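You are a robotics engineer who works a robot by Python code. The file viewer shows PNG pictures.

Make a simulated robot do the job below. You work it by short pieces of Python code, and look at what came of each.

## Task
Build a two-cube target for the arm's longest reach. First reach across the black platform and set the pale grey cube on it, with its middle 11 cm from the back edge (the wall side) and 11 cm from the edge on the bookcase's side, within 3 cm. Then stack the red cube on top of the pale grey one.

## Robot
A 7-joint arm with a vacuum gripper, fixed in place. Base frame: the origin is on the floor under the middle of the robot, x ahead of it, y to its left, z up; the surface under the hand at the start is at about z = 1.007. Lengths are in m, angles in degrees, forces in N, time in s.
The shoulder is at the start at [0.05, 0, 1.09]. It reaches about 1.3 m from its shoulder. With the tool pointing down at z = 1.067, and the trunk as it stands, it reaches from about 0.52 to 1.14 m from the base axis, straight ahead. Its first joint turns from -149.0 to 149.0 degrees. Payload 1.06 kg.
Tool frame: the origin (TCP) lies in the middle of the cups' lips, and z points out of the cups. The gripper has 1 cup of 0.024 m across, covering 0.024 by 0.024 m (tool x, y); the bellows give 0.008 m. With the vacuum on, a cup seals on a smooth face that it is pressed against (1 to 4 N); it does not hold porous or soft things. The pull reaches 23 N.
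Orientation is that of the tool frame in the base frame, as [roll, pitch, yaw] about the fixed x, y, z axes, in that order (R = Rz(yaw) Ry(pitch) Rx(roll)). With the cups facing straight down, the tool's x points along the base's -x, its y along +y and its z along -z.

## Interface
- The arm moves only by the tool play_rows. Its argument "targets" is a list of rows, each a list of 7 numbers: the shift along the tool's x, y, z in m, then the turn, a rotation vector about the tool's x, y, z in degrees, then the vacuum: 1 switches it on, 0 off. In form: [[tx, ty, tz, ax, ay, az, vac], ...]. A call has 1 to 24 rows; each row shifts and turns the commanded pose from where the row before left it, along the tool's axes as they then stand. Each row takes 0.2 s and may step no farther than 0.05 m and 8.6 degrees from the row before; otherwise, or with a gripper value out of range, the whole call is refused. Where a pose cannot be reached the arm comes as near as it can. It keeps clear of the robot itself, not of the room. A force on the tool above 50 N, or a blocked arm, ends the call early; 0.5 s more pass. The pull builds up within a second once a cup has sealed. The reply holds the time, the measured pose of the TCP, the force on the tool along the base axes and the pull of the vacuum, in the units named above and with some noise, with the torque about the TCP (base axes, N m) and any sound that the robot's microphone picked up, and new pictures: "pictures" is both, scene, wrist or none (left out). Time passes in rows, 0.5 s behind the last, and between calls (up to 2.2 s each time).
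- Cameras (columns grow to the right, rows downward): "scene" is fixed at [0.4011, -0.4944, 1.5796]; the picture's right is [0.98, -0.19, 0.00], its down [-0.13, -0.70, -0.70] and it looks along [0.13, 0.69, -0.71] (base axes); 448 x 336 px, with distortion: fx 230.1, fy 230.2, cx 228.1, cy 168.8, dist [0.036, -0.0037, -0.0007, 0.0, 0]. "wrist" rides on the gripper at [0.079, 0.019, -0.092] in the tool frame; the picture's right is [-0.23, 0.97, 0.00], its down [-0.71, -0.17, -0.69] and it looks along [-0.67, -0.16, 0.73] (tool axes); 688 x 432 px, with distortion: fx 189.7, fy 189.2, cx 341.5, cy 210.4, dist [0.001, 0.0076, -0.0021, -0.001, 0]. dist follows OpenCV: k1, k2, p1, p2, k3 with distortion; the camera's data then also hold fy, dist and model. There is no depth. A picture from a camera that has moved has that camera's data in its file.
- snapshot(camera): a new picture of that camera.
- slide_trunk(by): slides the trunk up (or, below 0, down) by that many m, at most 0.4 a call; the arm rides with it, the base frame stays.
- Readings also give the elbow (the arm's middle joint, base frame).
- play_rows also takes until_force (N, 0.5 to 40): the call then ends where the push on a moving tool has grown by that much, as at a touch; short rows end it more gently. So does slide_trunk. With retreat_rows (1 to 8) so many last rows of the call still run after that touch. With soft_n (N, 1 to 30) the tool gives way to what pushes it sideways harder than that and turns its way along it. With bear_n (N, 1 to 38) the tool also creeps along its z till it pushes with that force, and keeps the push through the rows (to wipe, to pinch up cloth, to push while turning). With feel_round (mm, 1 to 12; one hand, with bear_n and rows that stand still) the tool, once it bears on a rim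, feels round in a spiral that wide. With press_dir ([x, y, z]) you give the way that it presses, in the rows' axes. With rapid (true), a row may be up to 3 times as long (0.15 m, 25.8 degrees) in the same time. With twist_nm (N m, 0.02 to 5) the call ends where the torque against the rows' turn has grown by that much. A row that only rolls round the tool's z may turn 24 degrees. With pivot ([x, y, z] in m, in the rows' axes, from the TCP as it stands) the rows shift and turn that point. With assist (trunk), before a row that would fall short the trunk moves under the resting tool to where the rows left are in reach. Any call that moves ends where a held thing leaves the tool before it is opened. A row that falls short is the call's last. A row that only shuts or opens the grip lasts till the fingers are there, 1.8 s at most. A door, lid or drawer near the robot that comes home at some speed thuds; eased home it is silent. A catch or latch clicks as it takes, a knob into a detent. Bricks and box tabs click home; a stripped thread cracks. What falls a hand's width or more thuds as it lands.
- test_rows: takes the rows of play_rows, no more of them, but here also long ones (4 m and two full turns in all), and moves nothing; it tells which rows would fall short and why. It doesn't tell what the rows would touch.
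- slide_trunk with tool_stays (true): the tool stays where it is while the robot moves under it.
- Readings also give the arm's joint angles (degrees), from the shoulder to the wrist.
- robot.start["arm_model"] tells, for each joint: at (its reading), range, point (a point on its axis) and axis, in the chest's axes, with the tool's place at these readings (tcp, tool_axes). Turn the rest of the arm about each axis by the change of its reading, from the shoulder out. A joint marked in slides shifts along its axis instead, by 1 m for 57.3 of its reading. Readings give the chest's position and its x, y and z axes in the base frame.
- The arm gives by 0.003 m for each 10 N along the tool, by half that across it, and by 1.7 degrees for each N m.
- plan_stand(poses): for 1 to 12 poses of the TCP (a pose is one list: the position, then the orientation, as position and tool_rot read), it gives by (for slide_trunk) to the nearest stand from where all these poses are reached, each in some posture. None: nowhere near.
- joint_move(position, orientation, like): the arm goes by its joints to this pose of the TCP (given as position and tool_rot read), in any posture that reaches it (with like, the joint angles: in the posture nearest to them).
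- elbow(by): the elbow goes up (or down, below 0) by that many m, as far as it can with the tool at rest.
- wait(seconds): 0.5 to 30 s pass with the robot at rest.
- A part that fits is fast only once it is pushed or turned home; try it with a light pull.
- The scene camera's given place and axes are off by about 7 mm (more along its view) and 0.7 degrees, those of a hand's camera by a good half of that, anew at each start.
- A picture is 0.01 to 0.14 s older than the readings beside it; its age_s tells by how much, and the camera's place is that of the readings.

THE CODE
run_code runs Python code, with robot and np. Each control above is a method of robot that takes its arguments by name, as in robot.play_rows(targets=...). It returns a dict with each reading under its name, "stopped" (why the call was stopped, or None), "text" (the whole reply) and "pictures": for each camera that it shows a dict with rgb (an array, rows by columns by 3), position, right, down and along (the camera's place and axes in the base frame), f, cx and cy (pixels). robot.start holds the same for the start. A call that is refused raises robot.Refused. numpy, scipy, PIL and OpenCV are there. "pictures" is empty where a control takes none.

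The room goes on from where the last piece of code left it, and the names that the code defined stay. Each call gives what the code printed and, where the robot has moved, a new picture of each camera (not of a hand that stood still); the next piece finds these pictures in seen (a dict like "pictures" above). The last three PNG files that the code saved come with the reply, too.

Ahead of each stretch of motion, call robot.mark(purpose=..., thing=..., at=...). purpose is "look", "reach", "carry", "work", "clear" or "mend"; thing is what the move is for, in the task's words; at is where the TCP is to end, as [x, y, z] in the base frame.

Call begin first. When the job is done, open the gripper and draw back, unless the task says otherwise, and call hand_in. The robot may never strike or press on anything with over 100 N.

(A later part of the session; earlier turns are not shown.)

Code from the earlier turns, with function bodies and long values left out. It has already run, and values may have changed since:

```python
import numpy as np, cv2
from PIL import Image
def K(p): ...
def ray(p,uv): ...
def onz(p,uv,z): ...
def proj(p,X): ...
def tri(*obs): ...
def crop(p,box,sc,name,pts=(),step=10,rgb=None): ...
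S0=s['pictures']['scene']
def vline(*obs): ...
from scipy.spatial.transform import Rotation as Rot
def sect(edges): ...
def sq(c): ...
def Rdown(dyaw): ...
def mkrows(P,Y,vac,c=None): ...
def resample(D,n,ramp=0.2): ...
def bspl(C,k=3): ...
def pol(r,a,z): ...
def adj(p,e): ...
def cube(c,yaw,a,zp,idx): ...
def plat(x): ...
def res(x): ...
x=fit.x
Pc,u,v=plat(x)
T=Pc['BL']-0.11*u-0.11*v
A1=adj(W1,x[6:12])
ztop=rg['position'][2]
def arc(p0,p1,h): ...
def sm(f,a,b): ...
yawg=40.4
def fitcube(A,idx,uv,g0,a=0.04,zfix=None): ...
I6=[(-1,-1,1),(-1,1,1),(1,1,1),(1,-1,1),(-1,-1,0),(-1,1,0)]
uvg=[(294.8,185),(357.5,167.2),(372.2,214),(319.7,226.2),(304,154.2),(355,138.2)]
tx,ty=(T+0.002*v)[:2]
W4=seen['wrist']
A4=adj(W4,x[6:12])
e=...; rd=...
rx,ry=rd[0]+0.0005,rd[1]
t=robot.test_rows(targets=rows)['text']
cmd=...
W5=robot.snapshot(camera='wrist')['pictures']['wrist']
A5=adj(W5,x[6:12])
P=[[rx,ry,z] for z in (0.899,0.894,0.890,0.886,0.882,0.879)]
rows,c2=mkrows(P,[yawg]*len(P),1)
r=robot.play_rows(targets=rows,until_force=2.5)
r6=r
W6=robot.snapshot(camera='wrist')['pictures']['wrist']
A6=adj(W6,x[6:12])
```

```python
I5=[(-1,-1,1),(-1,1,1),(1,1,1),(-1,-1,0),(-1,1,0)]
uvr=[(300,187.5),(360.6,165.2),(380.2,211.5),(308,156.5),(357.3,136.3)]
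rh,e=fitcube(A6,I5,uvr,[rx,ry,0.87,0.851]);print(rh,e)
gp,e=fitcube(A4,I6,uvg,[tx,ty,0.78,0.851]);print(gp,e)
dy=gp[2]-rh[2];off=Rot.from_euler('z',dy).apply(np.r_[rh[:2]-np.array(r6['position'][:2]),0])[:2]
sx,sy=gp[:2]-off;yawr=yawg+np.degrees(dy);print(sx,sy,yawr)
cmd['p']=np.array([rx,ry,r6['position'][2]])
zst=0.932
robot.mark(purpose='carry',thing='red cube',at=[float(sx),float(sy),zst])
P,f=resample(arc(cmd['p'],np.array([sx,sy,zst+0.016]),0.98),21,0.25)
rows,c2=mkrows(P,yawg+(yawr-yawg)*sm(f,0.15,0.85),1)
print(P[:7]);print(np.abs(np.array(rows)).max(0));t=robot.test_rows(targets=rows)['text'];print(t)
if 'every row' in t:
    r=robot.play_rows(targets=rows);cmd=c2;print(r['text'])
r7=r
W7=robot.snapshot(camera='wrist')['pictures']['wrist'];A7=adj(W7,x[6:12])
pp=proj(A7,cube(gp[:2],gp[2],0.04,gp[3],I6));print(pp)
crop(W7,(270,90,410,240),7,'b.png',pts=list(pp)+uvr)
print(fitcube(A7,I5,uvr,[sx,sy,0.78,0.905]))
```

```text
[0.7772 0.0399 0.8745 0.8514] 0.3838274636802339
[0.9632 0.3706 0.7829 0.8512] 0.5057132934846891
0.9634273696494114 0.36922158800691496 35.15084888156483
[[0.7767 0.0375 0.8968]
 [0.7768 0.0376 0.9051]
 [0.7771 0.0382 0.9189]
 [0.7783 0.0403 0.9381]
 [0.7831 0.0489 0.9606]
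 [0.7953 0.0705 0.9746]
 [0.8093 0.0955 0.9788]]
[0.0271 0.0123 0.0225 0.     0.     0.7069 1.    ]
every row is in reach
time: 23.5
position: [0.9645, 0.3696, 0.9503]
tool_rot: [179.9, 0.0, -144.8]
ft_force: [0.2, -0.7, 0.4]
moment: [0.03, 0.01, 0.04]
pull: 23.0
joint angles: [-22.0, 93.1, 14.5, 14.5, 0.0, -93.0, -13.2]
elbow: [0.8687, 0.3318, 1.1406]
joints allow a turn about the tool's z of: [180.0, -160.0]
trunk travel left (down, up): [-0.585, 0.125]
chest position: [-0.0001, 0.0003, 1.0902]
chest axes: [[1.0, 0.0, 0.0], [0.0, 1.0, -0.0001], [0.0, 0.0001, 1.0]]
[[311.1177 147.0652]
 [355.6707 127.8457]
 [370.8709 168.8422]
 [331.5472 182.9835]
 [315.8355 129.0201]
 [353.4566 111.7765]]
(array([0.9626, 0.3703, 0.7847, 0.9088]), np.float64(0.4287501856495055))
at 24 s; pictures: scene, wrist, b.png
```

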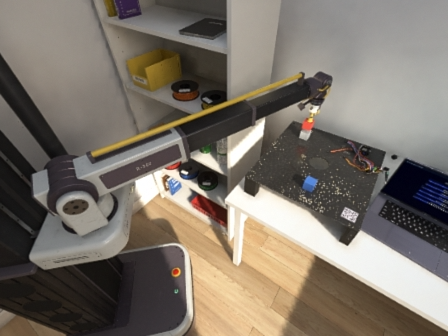

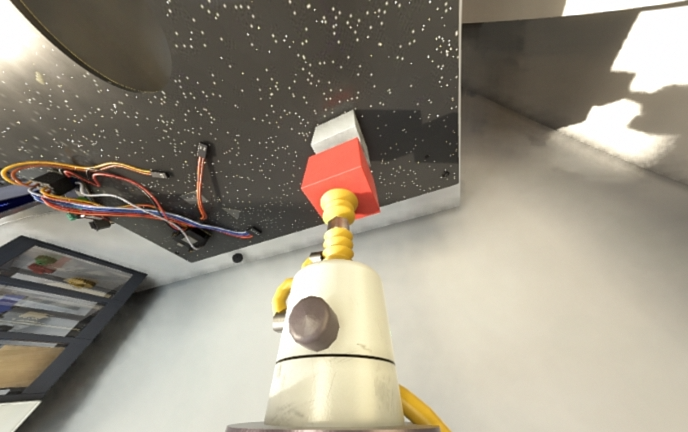

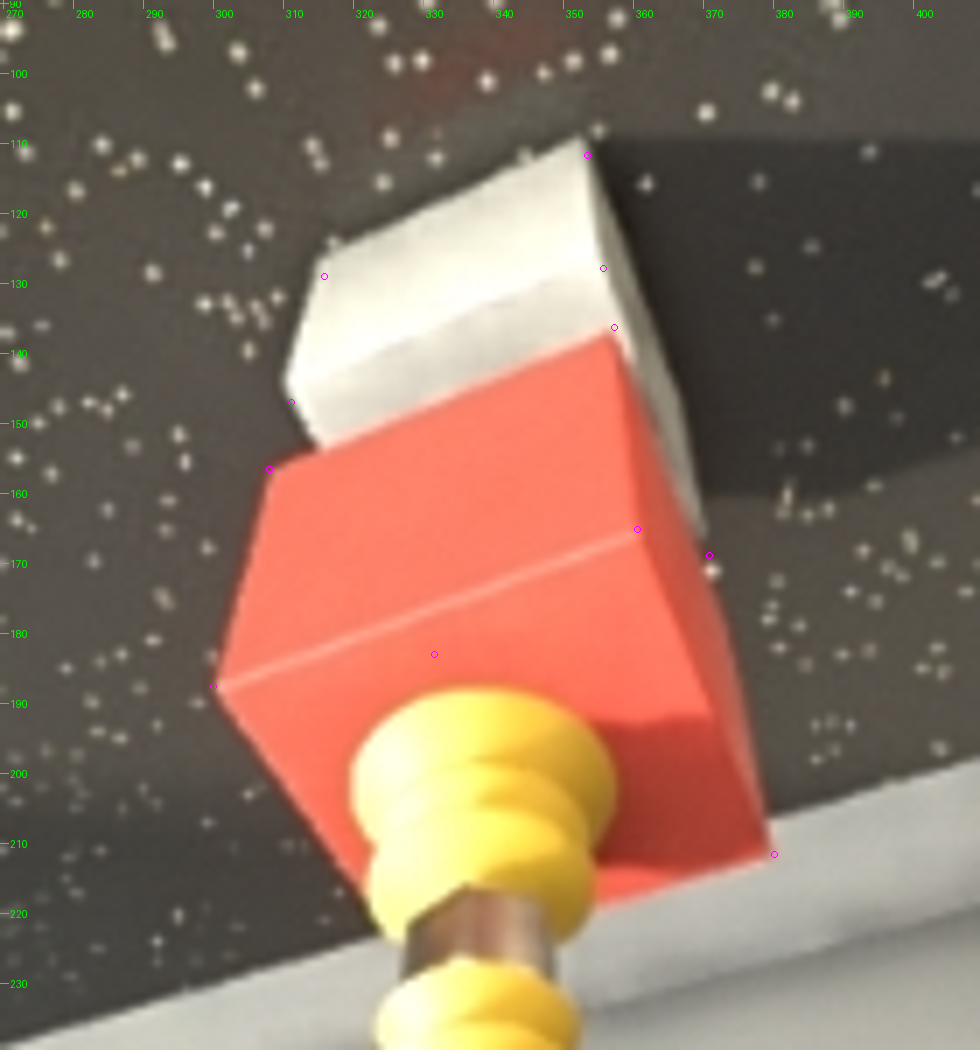

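```python
g7,e=fitcube(A7,I5,[(310,144),(355,125),(370.3,166),(315,126.3),(353,109)],gp,zfix=0.851);print(g7,e)
h7,_=fitcube(A7,I5,uvr,[sx,sy,0.78,0.905])
dd=g7[:2]-h7[:2];print(dd)
sx2,sy2=np.array([sx,sy])+dd
cmd['p'][2]=r7['position'][2]
robot.mark(purpose='carry',thing='red cube',at=[float(sx2),float(sy2),zst])
P=[[sx2,sy2,z] for z in (0.946,0.941,0.936,0.932,0.929,0.926,0.923)]
rows,c2=mkrows(P,[yawr]*len(P),1)
r=robot.play_rows(targets=rows,until_force=2.5);print(r['text'])
if r['stopped'] and abs(r['position'][2]-zst)<0.005:
    cmd['p']=np.array([sx2,sy2,r['position'][2]])
    robot.mark(purpose='clear',thing='red cube',at=[float(sx2),float(sy2),zst])
    r=robot.play_rows(targets=[[0,0,0,0,0,0,0]]);print(r['text'])
W8=robot.snapshot(camera='wrist')['pictures']['wrist']
crop(W8,(270,90,410,240),7,'b.png')
```

```text
[0.9612 0.3691 0.7797 0.851 ] 0.4830707308442186
[-0.0014 -0.0012]
time: 25.2
position: [0.962, 0.3682, 0.9306]
tool_rot: [179.9, -0.1, -144.8]
ft_force: [-0.1, -0.4, 0.2]
moment: [-0.01, 0.02, 0.0]
pull: 22.9
joint angles: [-22.0, 92.0, 14.4, 14.4, 0.0, -92.0, -13.2]
elbow: [0.8676, 0.3316, 1.1198]
joints allow a turn about the tool's z of: [180.0, -160.0]
trunk travel left (down, up): [-0.585, 0.125]
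chest position: [-0.0001, 0.0003, 1.0901]
chest axes: [[1.0, 0.0, 0.0], [0.0, 1.0, -0.0001], [0.0, 0.0001, 1.0]]
stopped in row 6: the force on the tool changed by as much as was asked; the commanded pose now lies on the row's line, as far along as the tool got
time: 25.7
position: [0.962, 0.3682, 0.9306]
tool_rot: [179.9, -0.1, -144.8]
ft_force: [0.7, -0.1, 0.4]
mean force: [-0.03, -0.23, -0.13]
moment: [0.04, -0.02, -0.01]
pull: 0.1
joint angles: [-22.0, 92.0, 14.4, 14.4, 0.0, -92.0, -13.2]
elbow: [0.8676, 0.3316, 1.1198]
joints allow a turn about the tool's z of: [180.0, -160.0]
trunk travel left (down, up): [-0.585, 0.125]
chest position: [-0.0001, 0.0003, 1.0902]
chest axes: [[1.0, 0.0, 0.0], [0.0, 1.0, -0.0001], [0.0, 0.0001, 1.0]]
at 26 s; pictures: scene, wrist, b.png
```

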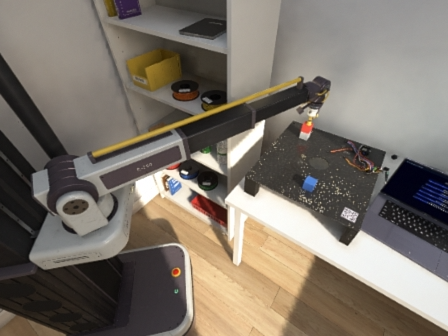

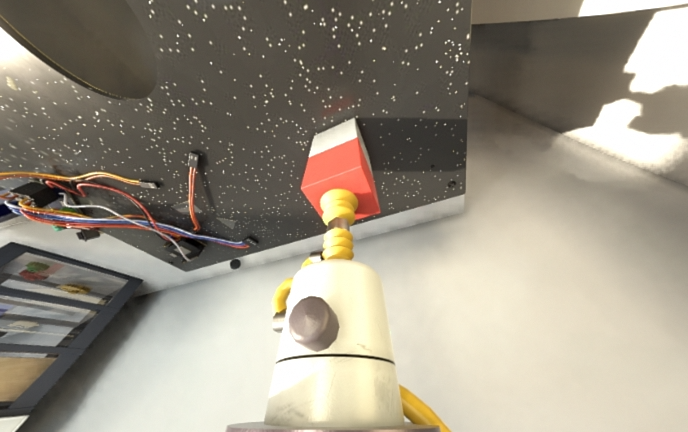

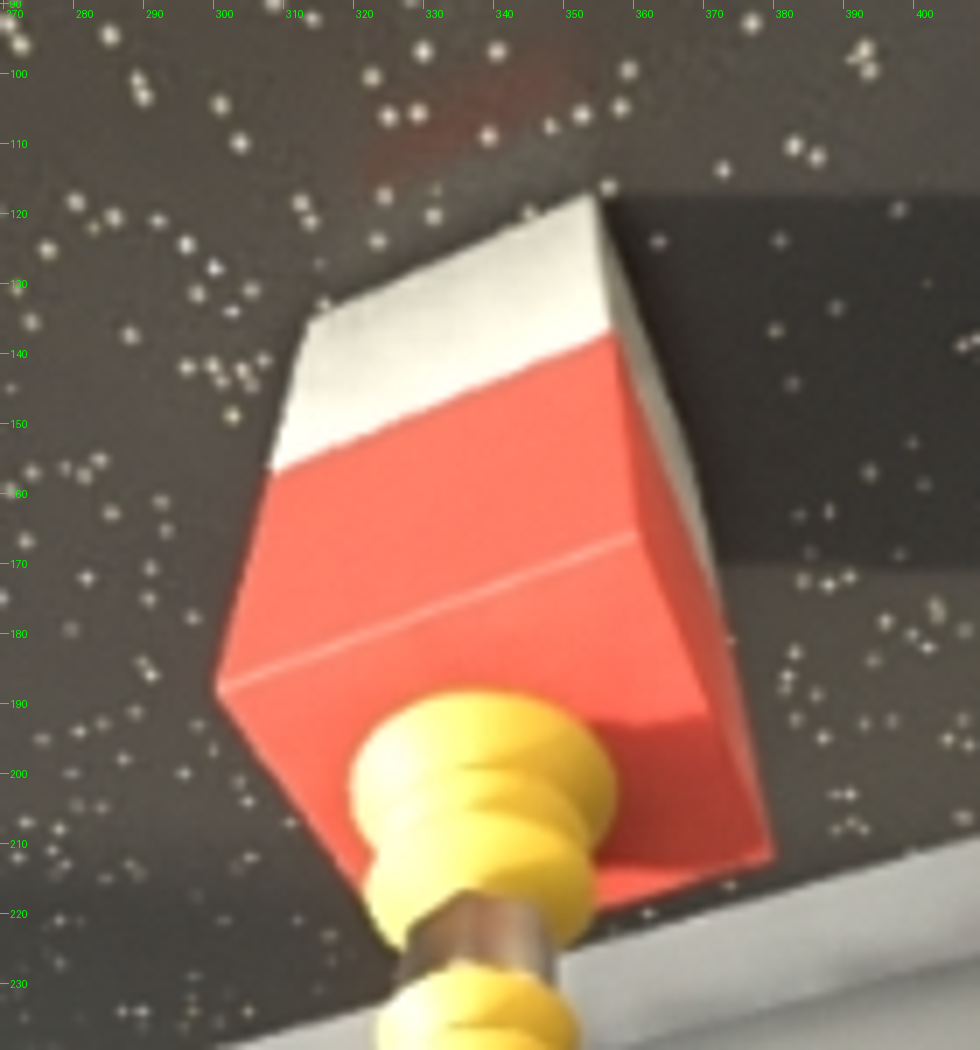

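```python
p0=cmd['p'];pe=np.array([0.885,0.27,1.03])
robot.mark(purpose='clear',thing='red cube',at=pe.tolist())
P,f=resample(bspl([p0,p0+[0,0,0.045],p0+[-0.005,-0.006,0.085],pe]),10,0.3)
rows,c2=mkrows(P,[yawr]*len(P),0)
r=robot.play_rows(targets=rows);cmd=c2;print(r['text'])
W9=robot.snapshot(camera='wrist')['pictures']['wrist'];A9=adj(W9,x[6:12])
S9=robot.snapshot(camera='scene')['pictures']['scene']
crop(W9,(310,160,470,290),7,'b.png')
Image.fromarray(np.hstack([S0['rgb'],S9['rgb']])).resize((1792,672),Image.LANCZOS).save('a.png')
```

```text
time: 28.2
position: [0.8847, 0.2703, 1.0312]
tool_rot: [179.9, 0.0, -144.8]
ft_force: [-0.1, -0.7, -0.3]
moment: [0.0, 0.0, -0.01]
pull: 0.0
joint angles: [-17.9, 98.7, 11.7, 11.7, 0.0, -98.7, -17.3]
elbow: [0.7893, 0.2404, 1.2097]
joints allow a turn about the tool's z of: [190.0, -150.0]
trunk travel left (down, up): [-0.585, 0.125]
chest position: [-0.0, 0.0003, 1.0902]
chest axes: [[1.0, 0.0, -0.0001], [0.0, 1.0, -0.0001], [0.0001, 0.0001, 1.0]]
at 28 s; pictures: scene, wrist, b.png, a.png
```

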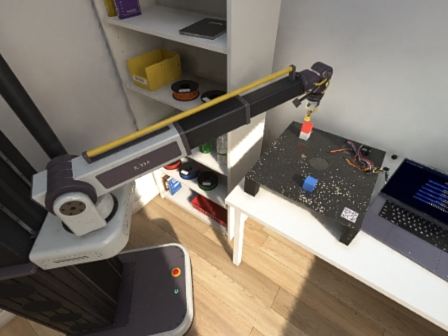

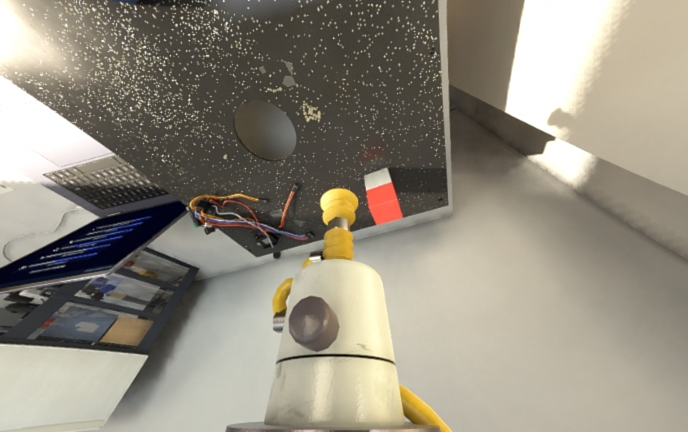

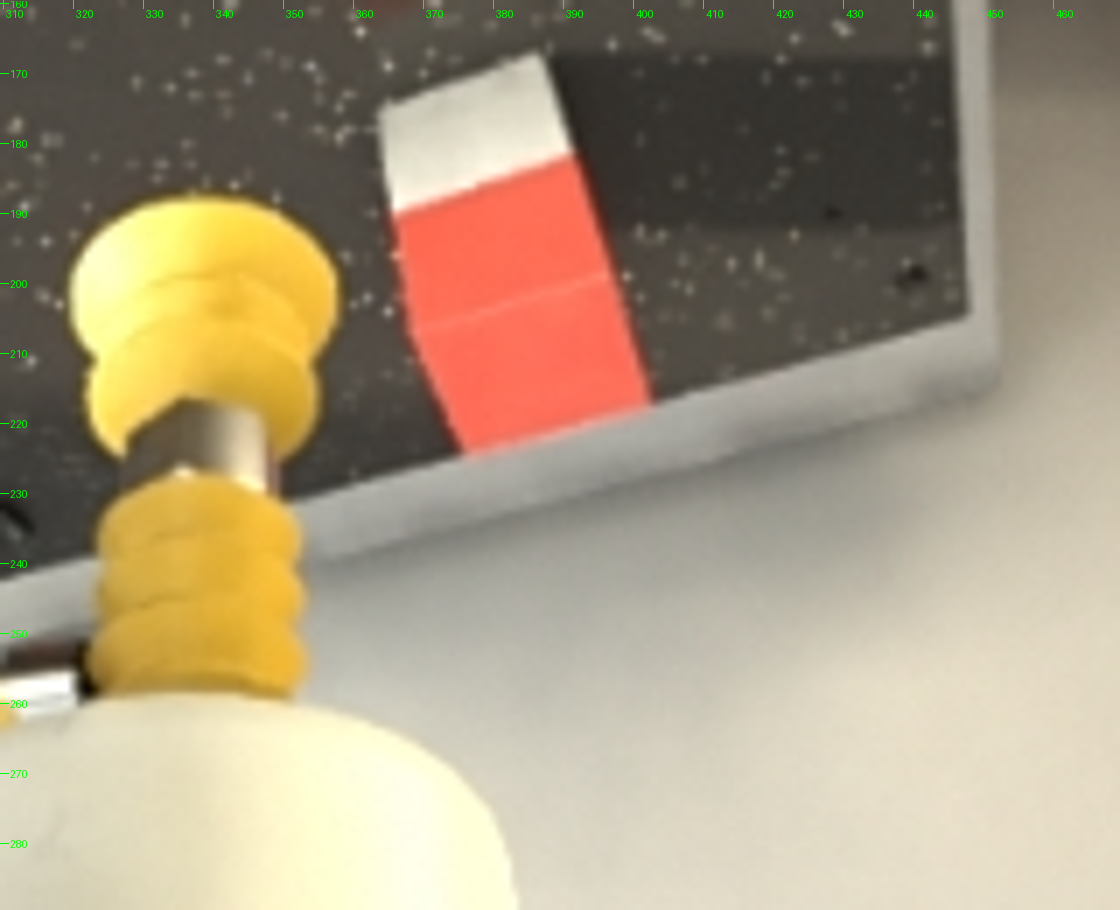

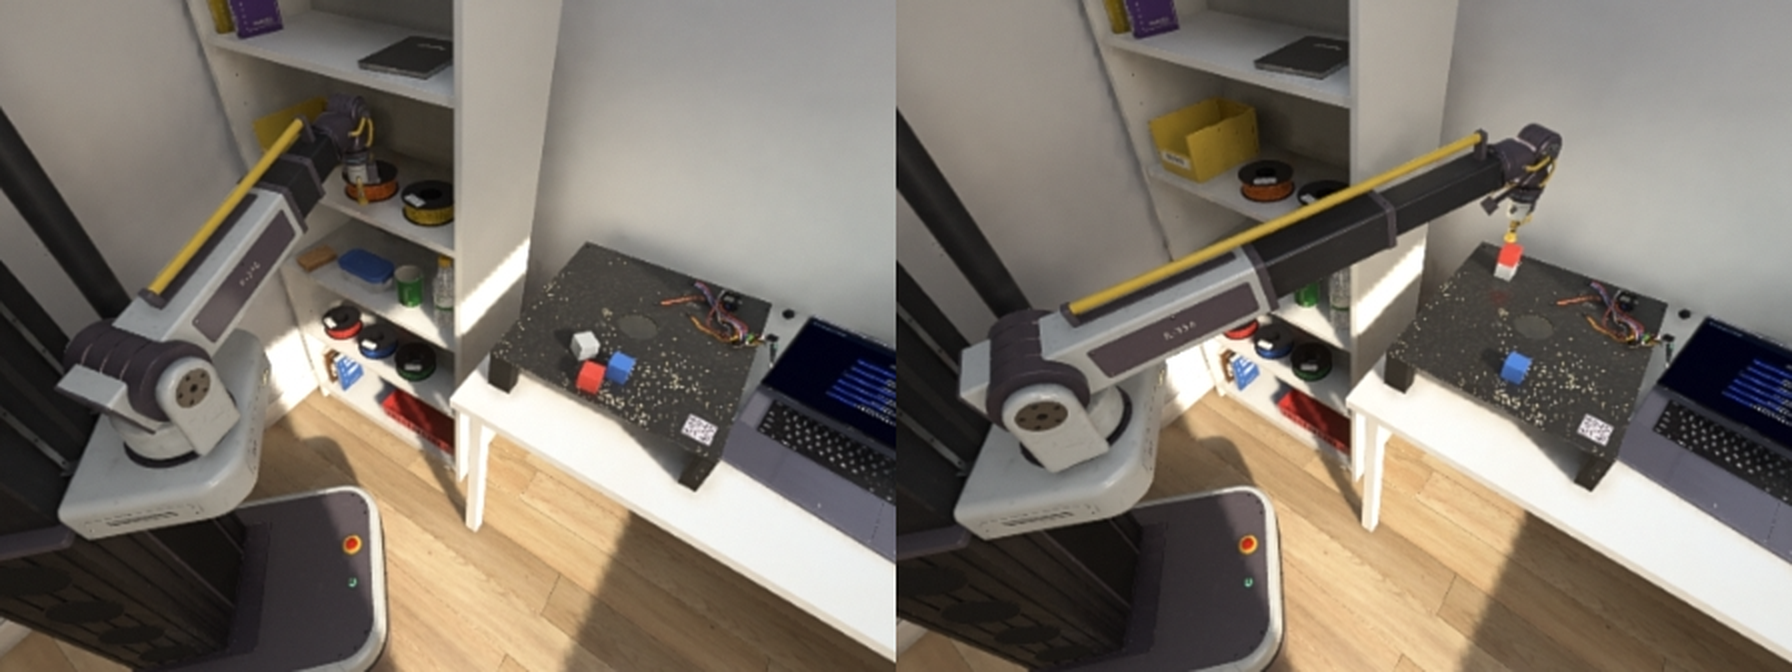

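```python
g9,e=fitcube(A9,[(-1,-1,0),(-1,1,0),(-1,-1,1),(-1,1,1)],[(363.6,174.6),(387,166.7),(365.6,190),(391.7,181.3)],gp,zfix=0.851)
r9,e2=fitcube(A9,I6[:4],[(368.2,207),(396.7,198.3),(402.8,217.3),(376.2,224.8)],[0.96,0.37,0.78,0.891],zfix=0.891)
bl=onz(A9,(448,204.3),0.851)
print(g9,r9,e,e2,'back',(bl[:2]-g9[:2])@u[:2],'side',(bl[:2]-g9[:2])@v[:2])
```

```text
[0.9612 0.3702 0.7748 0.851 ] [0.9612 0.37   0.7885 0.891 ] 0.5642756283543235 0.1419032466259864 back 0.1080476706138958 side 0.10880856234485799
at 28 s; pictures: none, as the robot has not moved
```

Request:
hand_in()

```text
Handed in.
```

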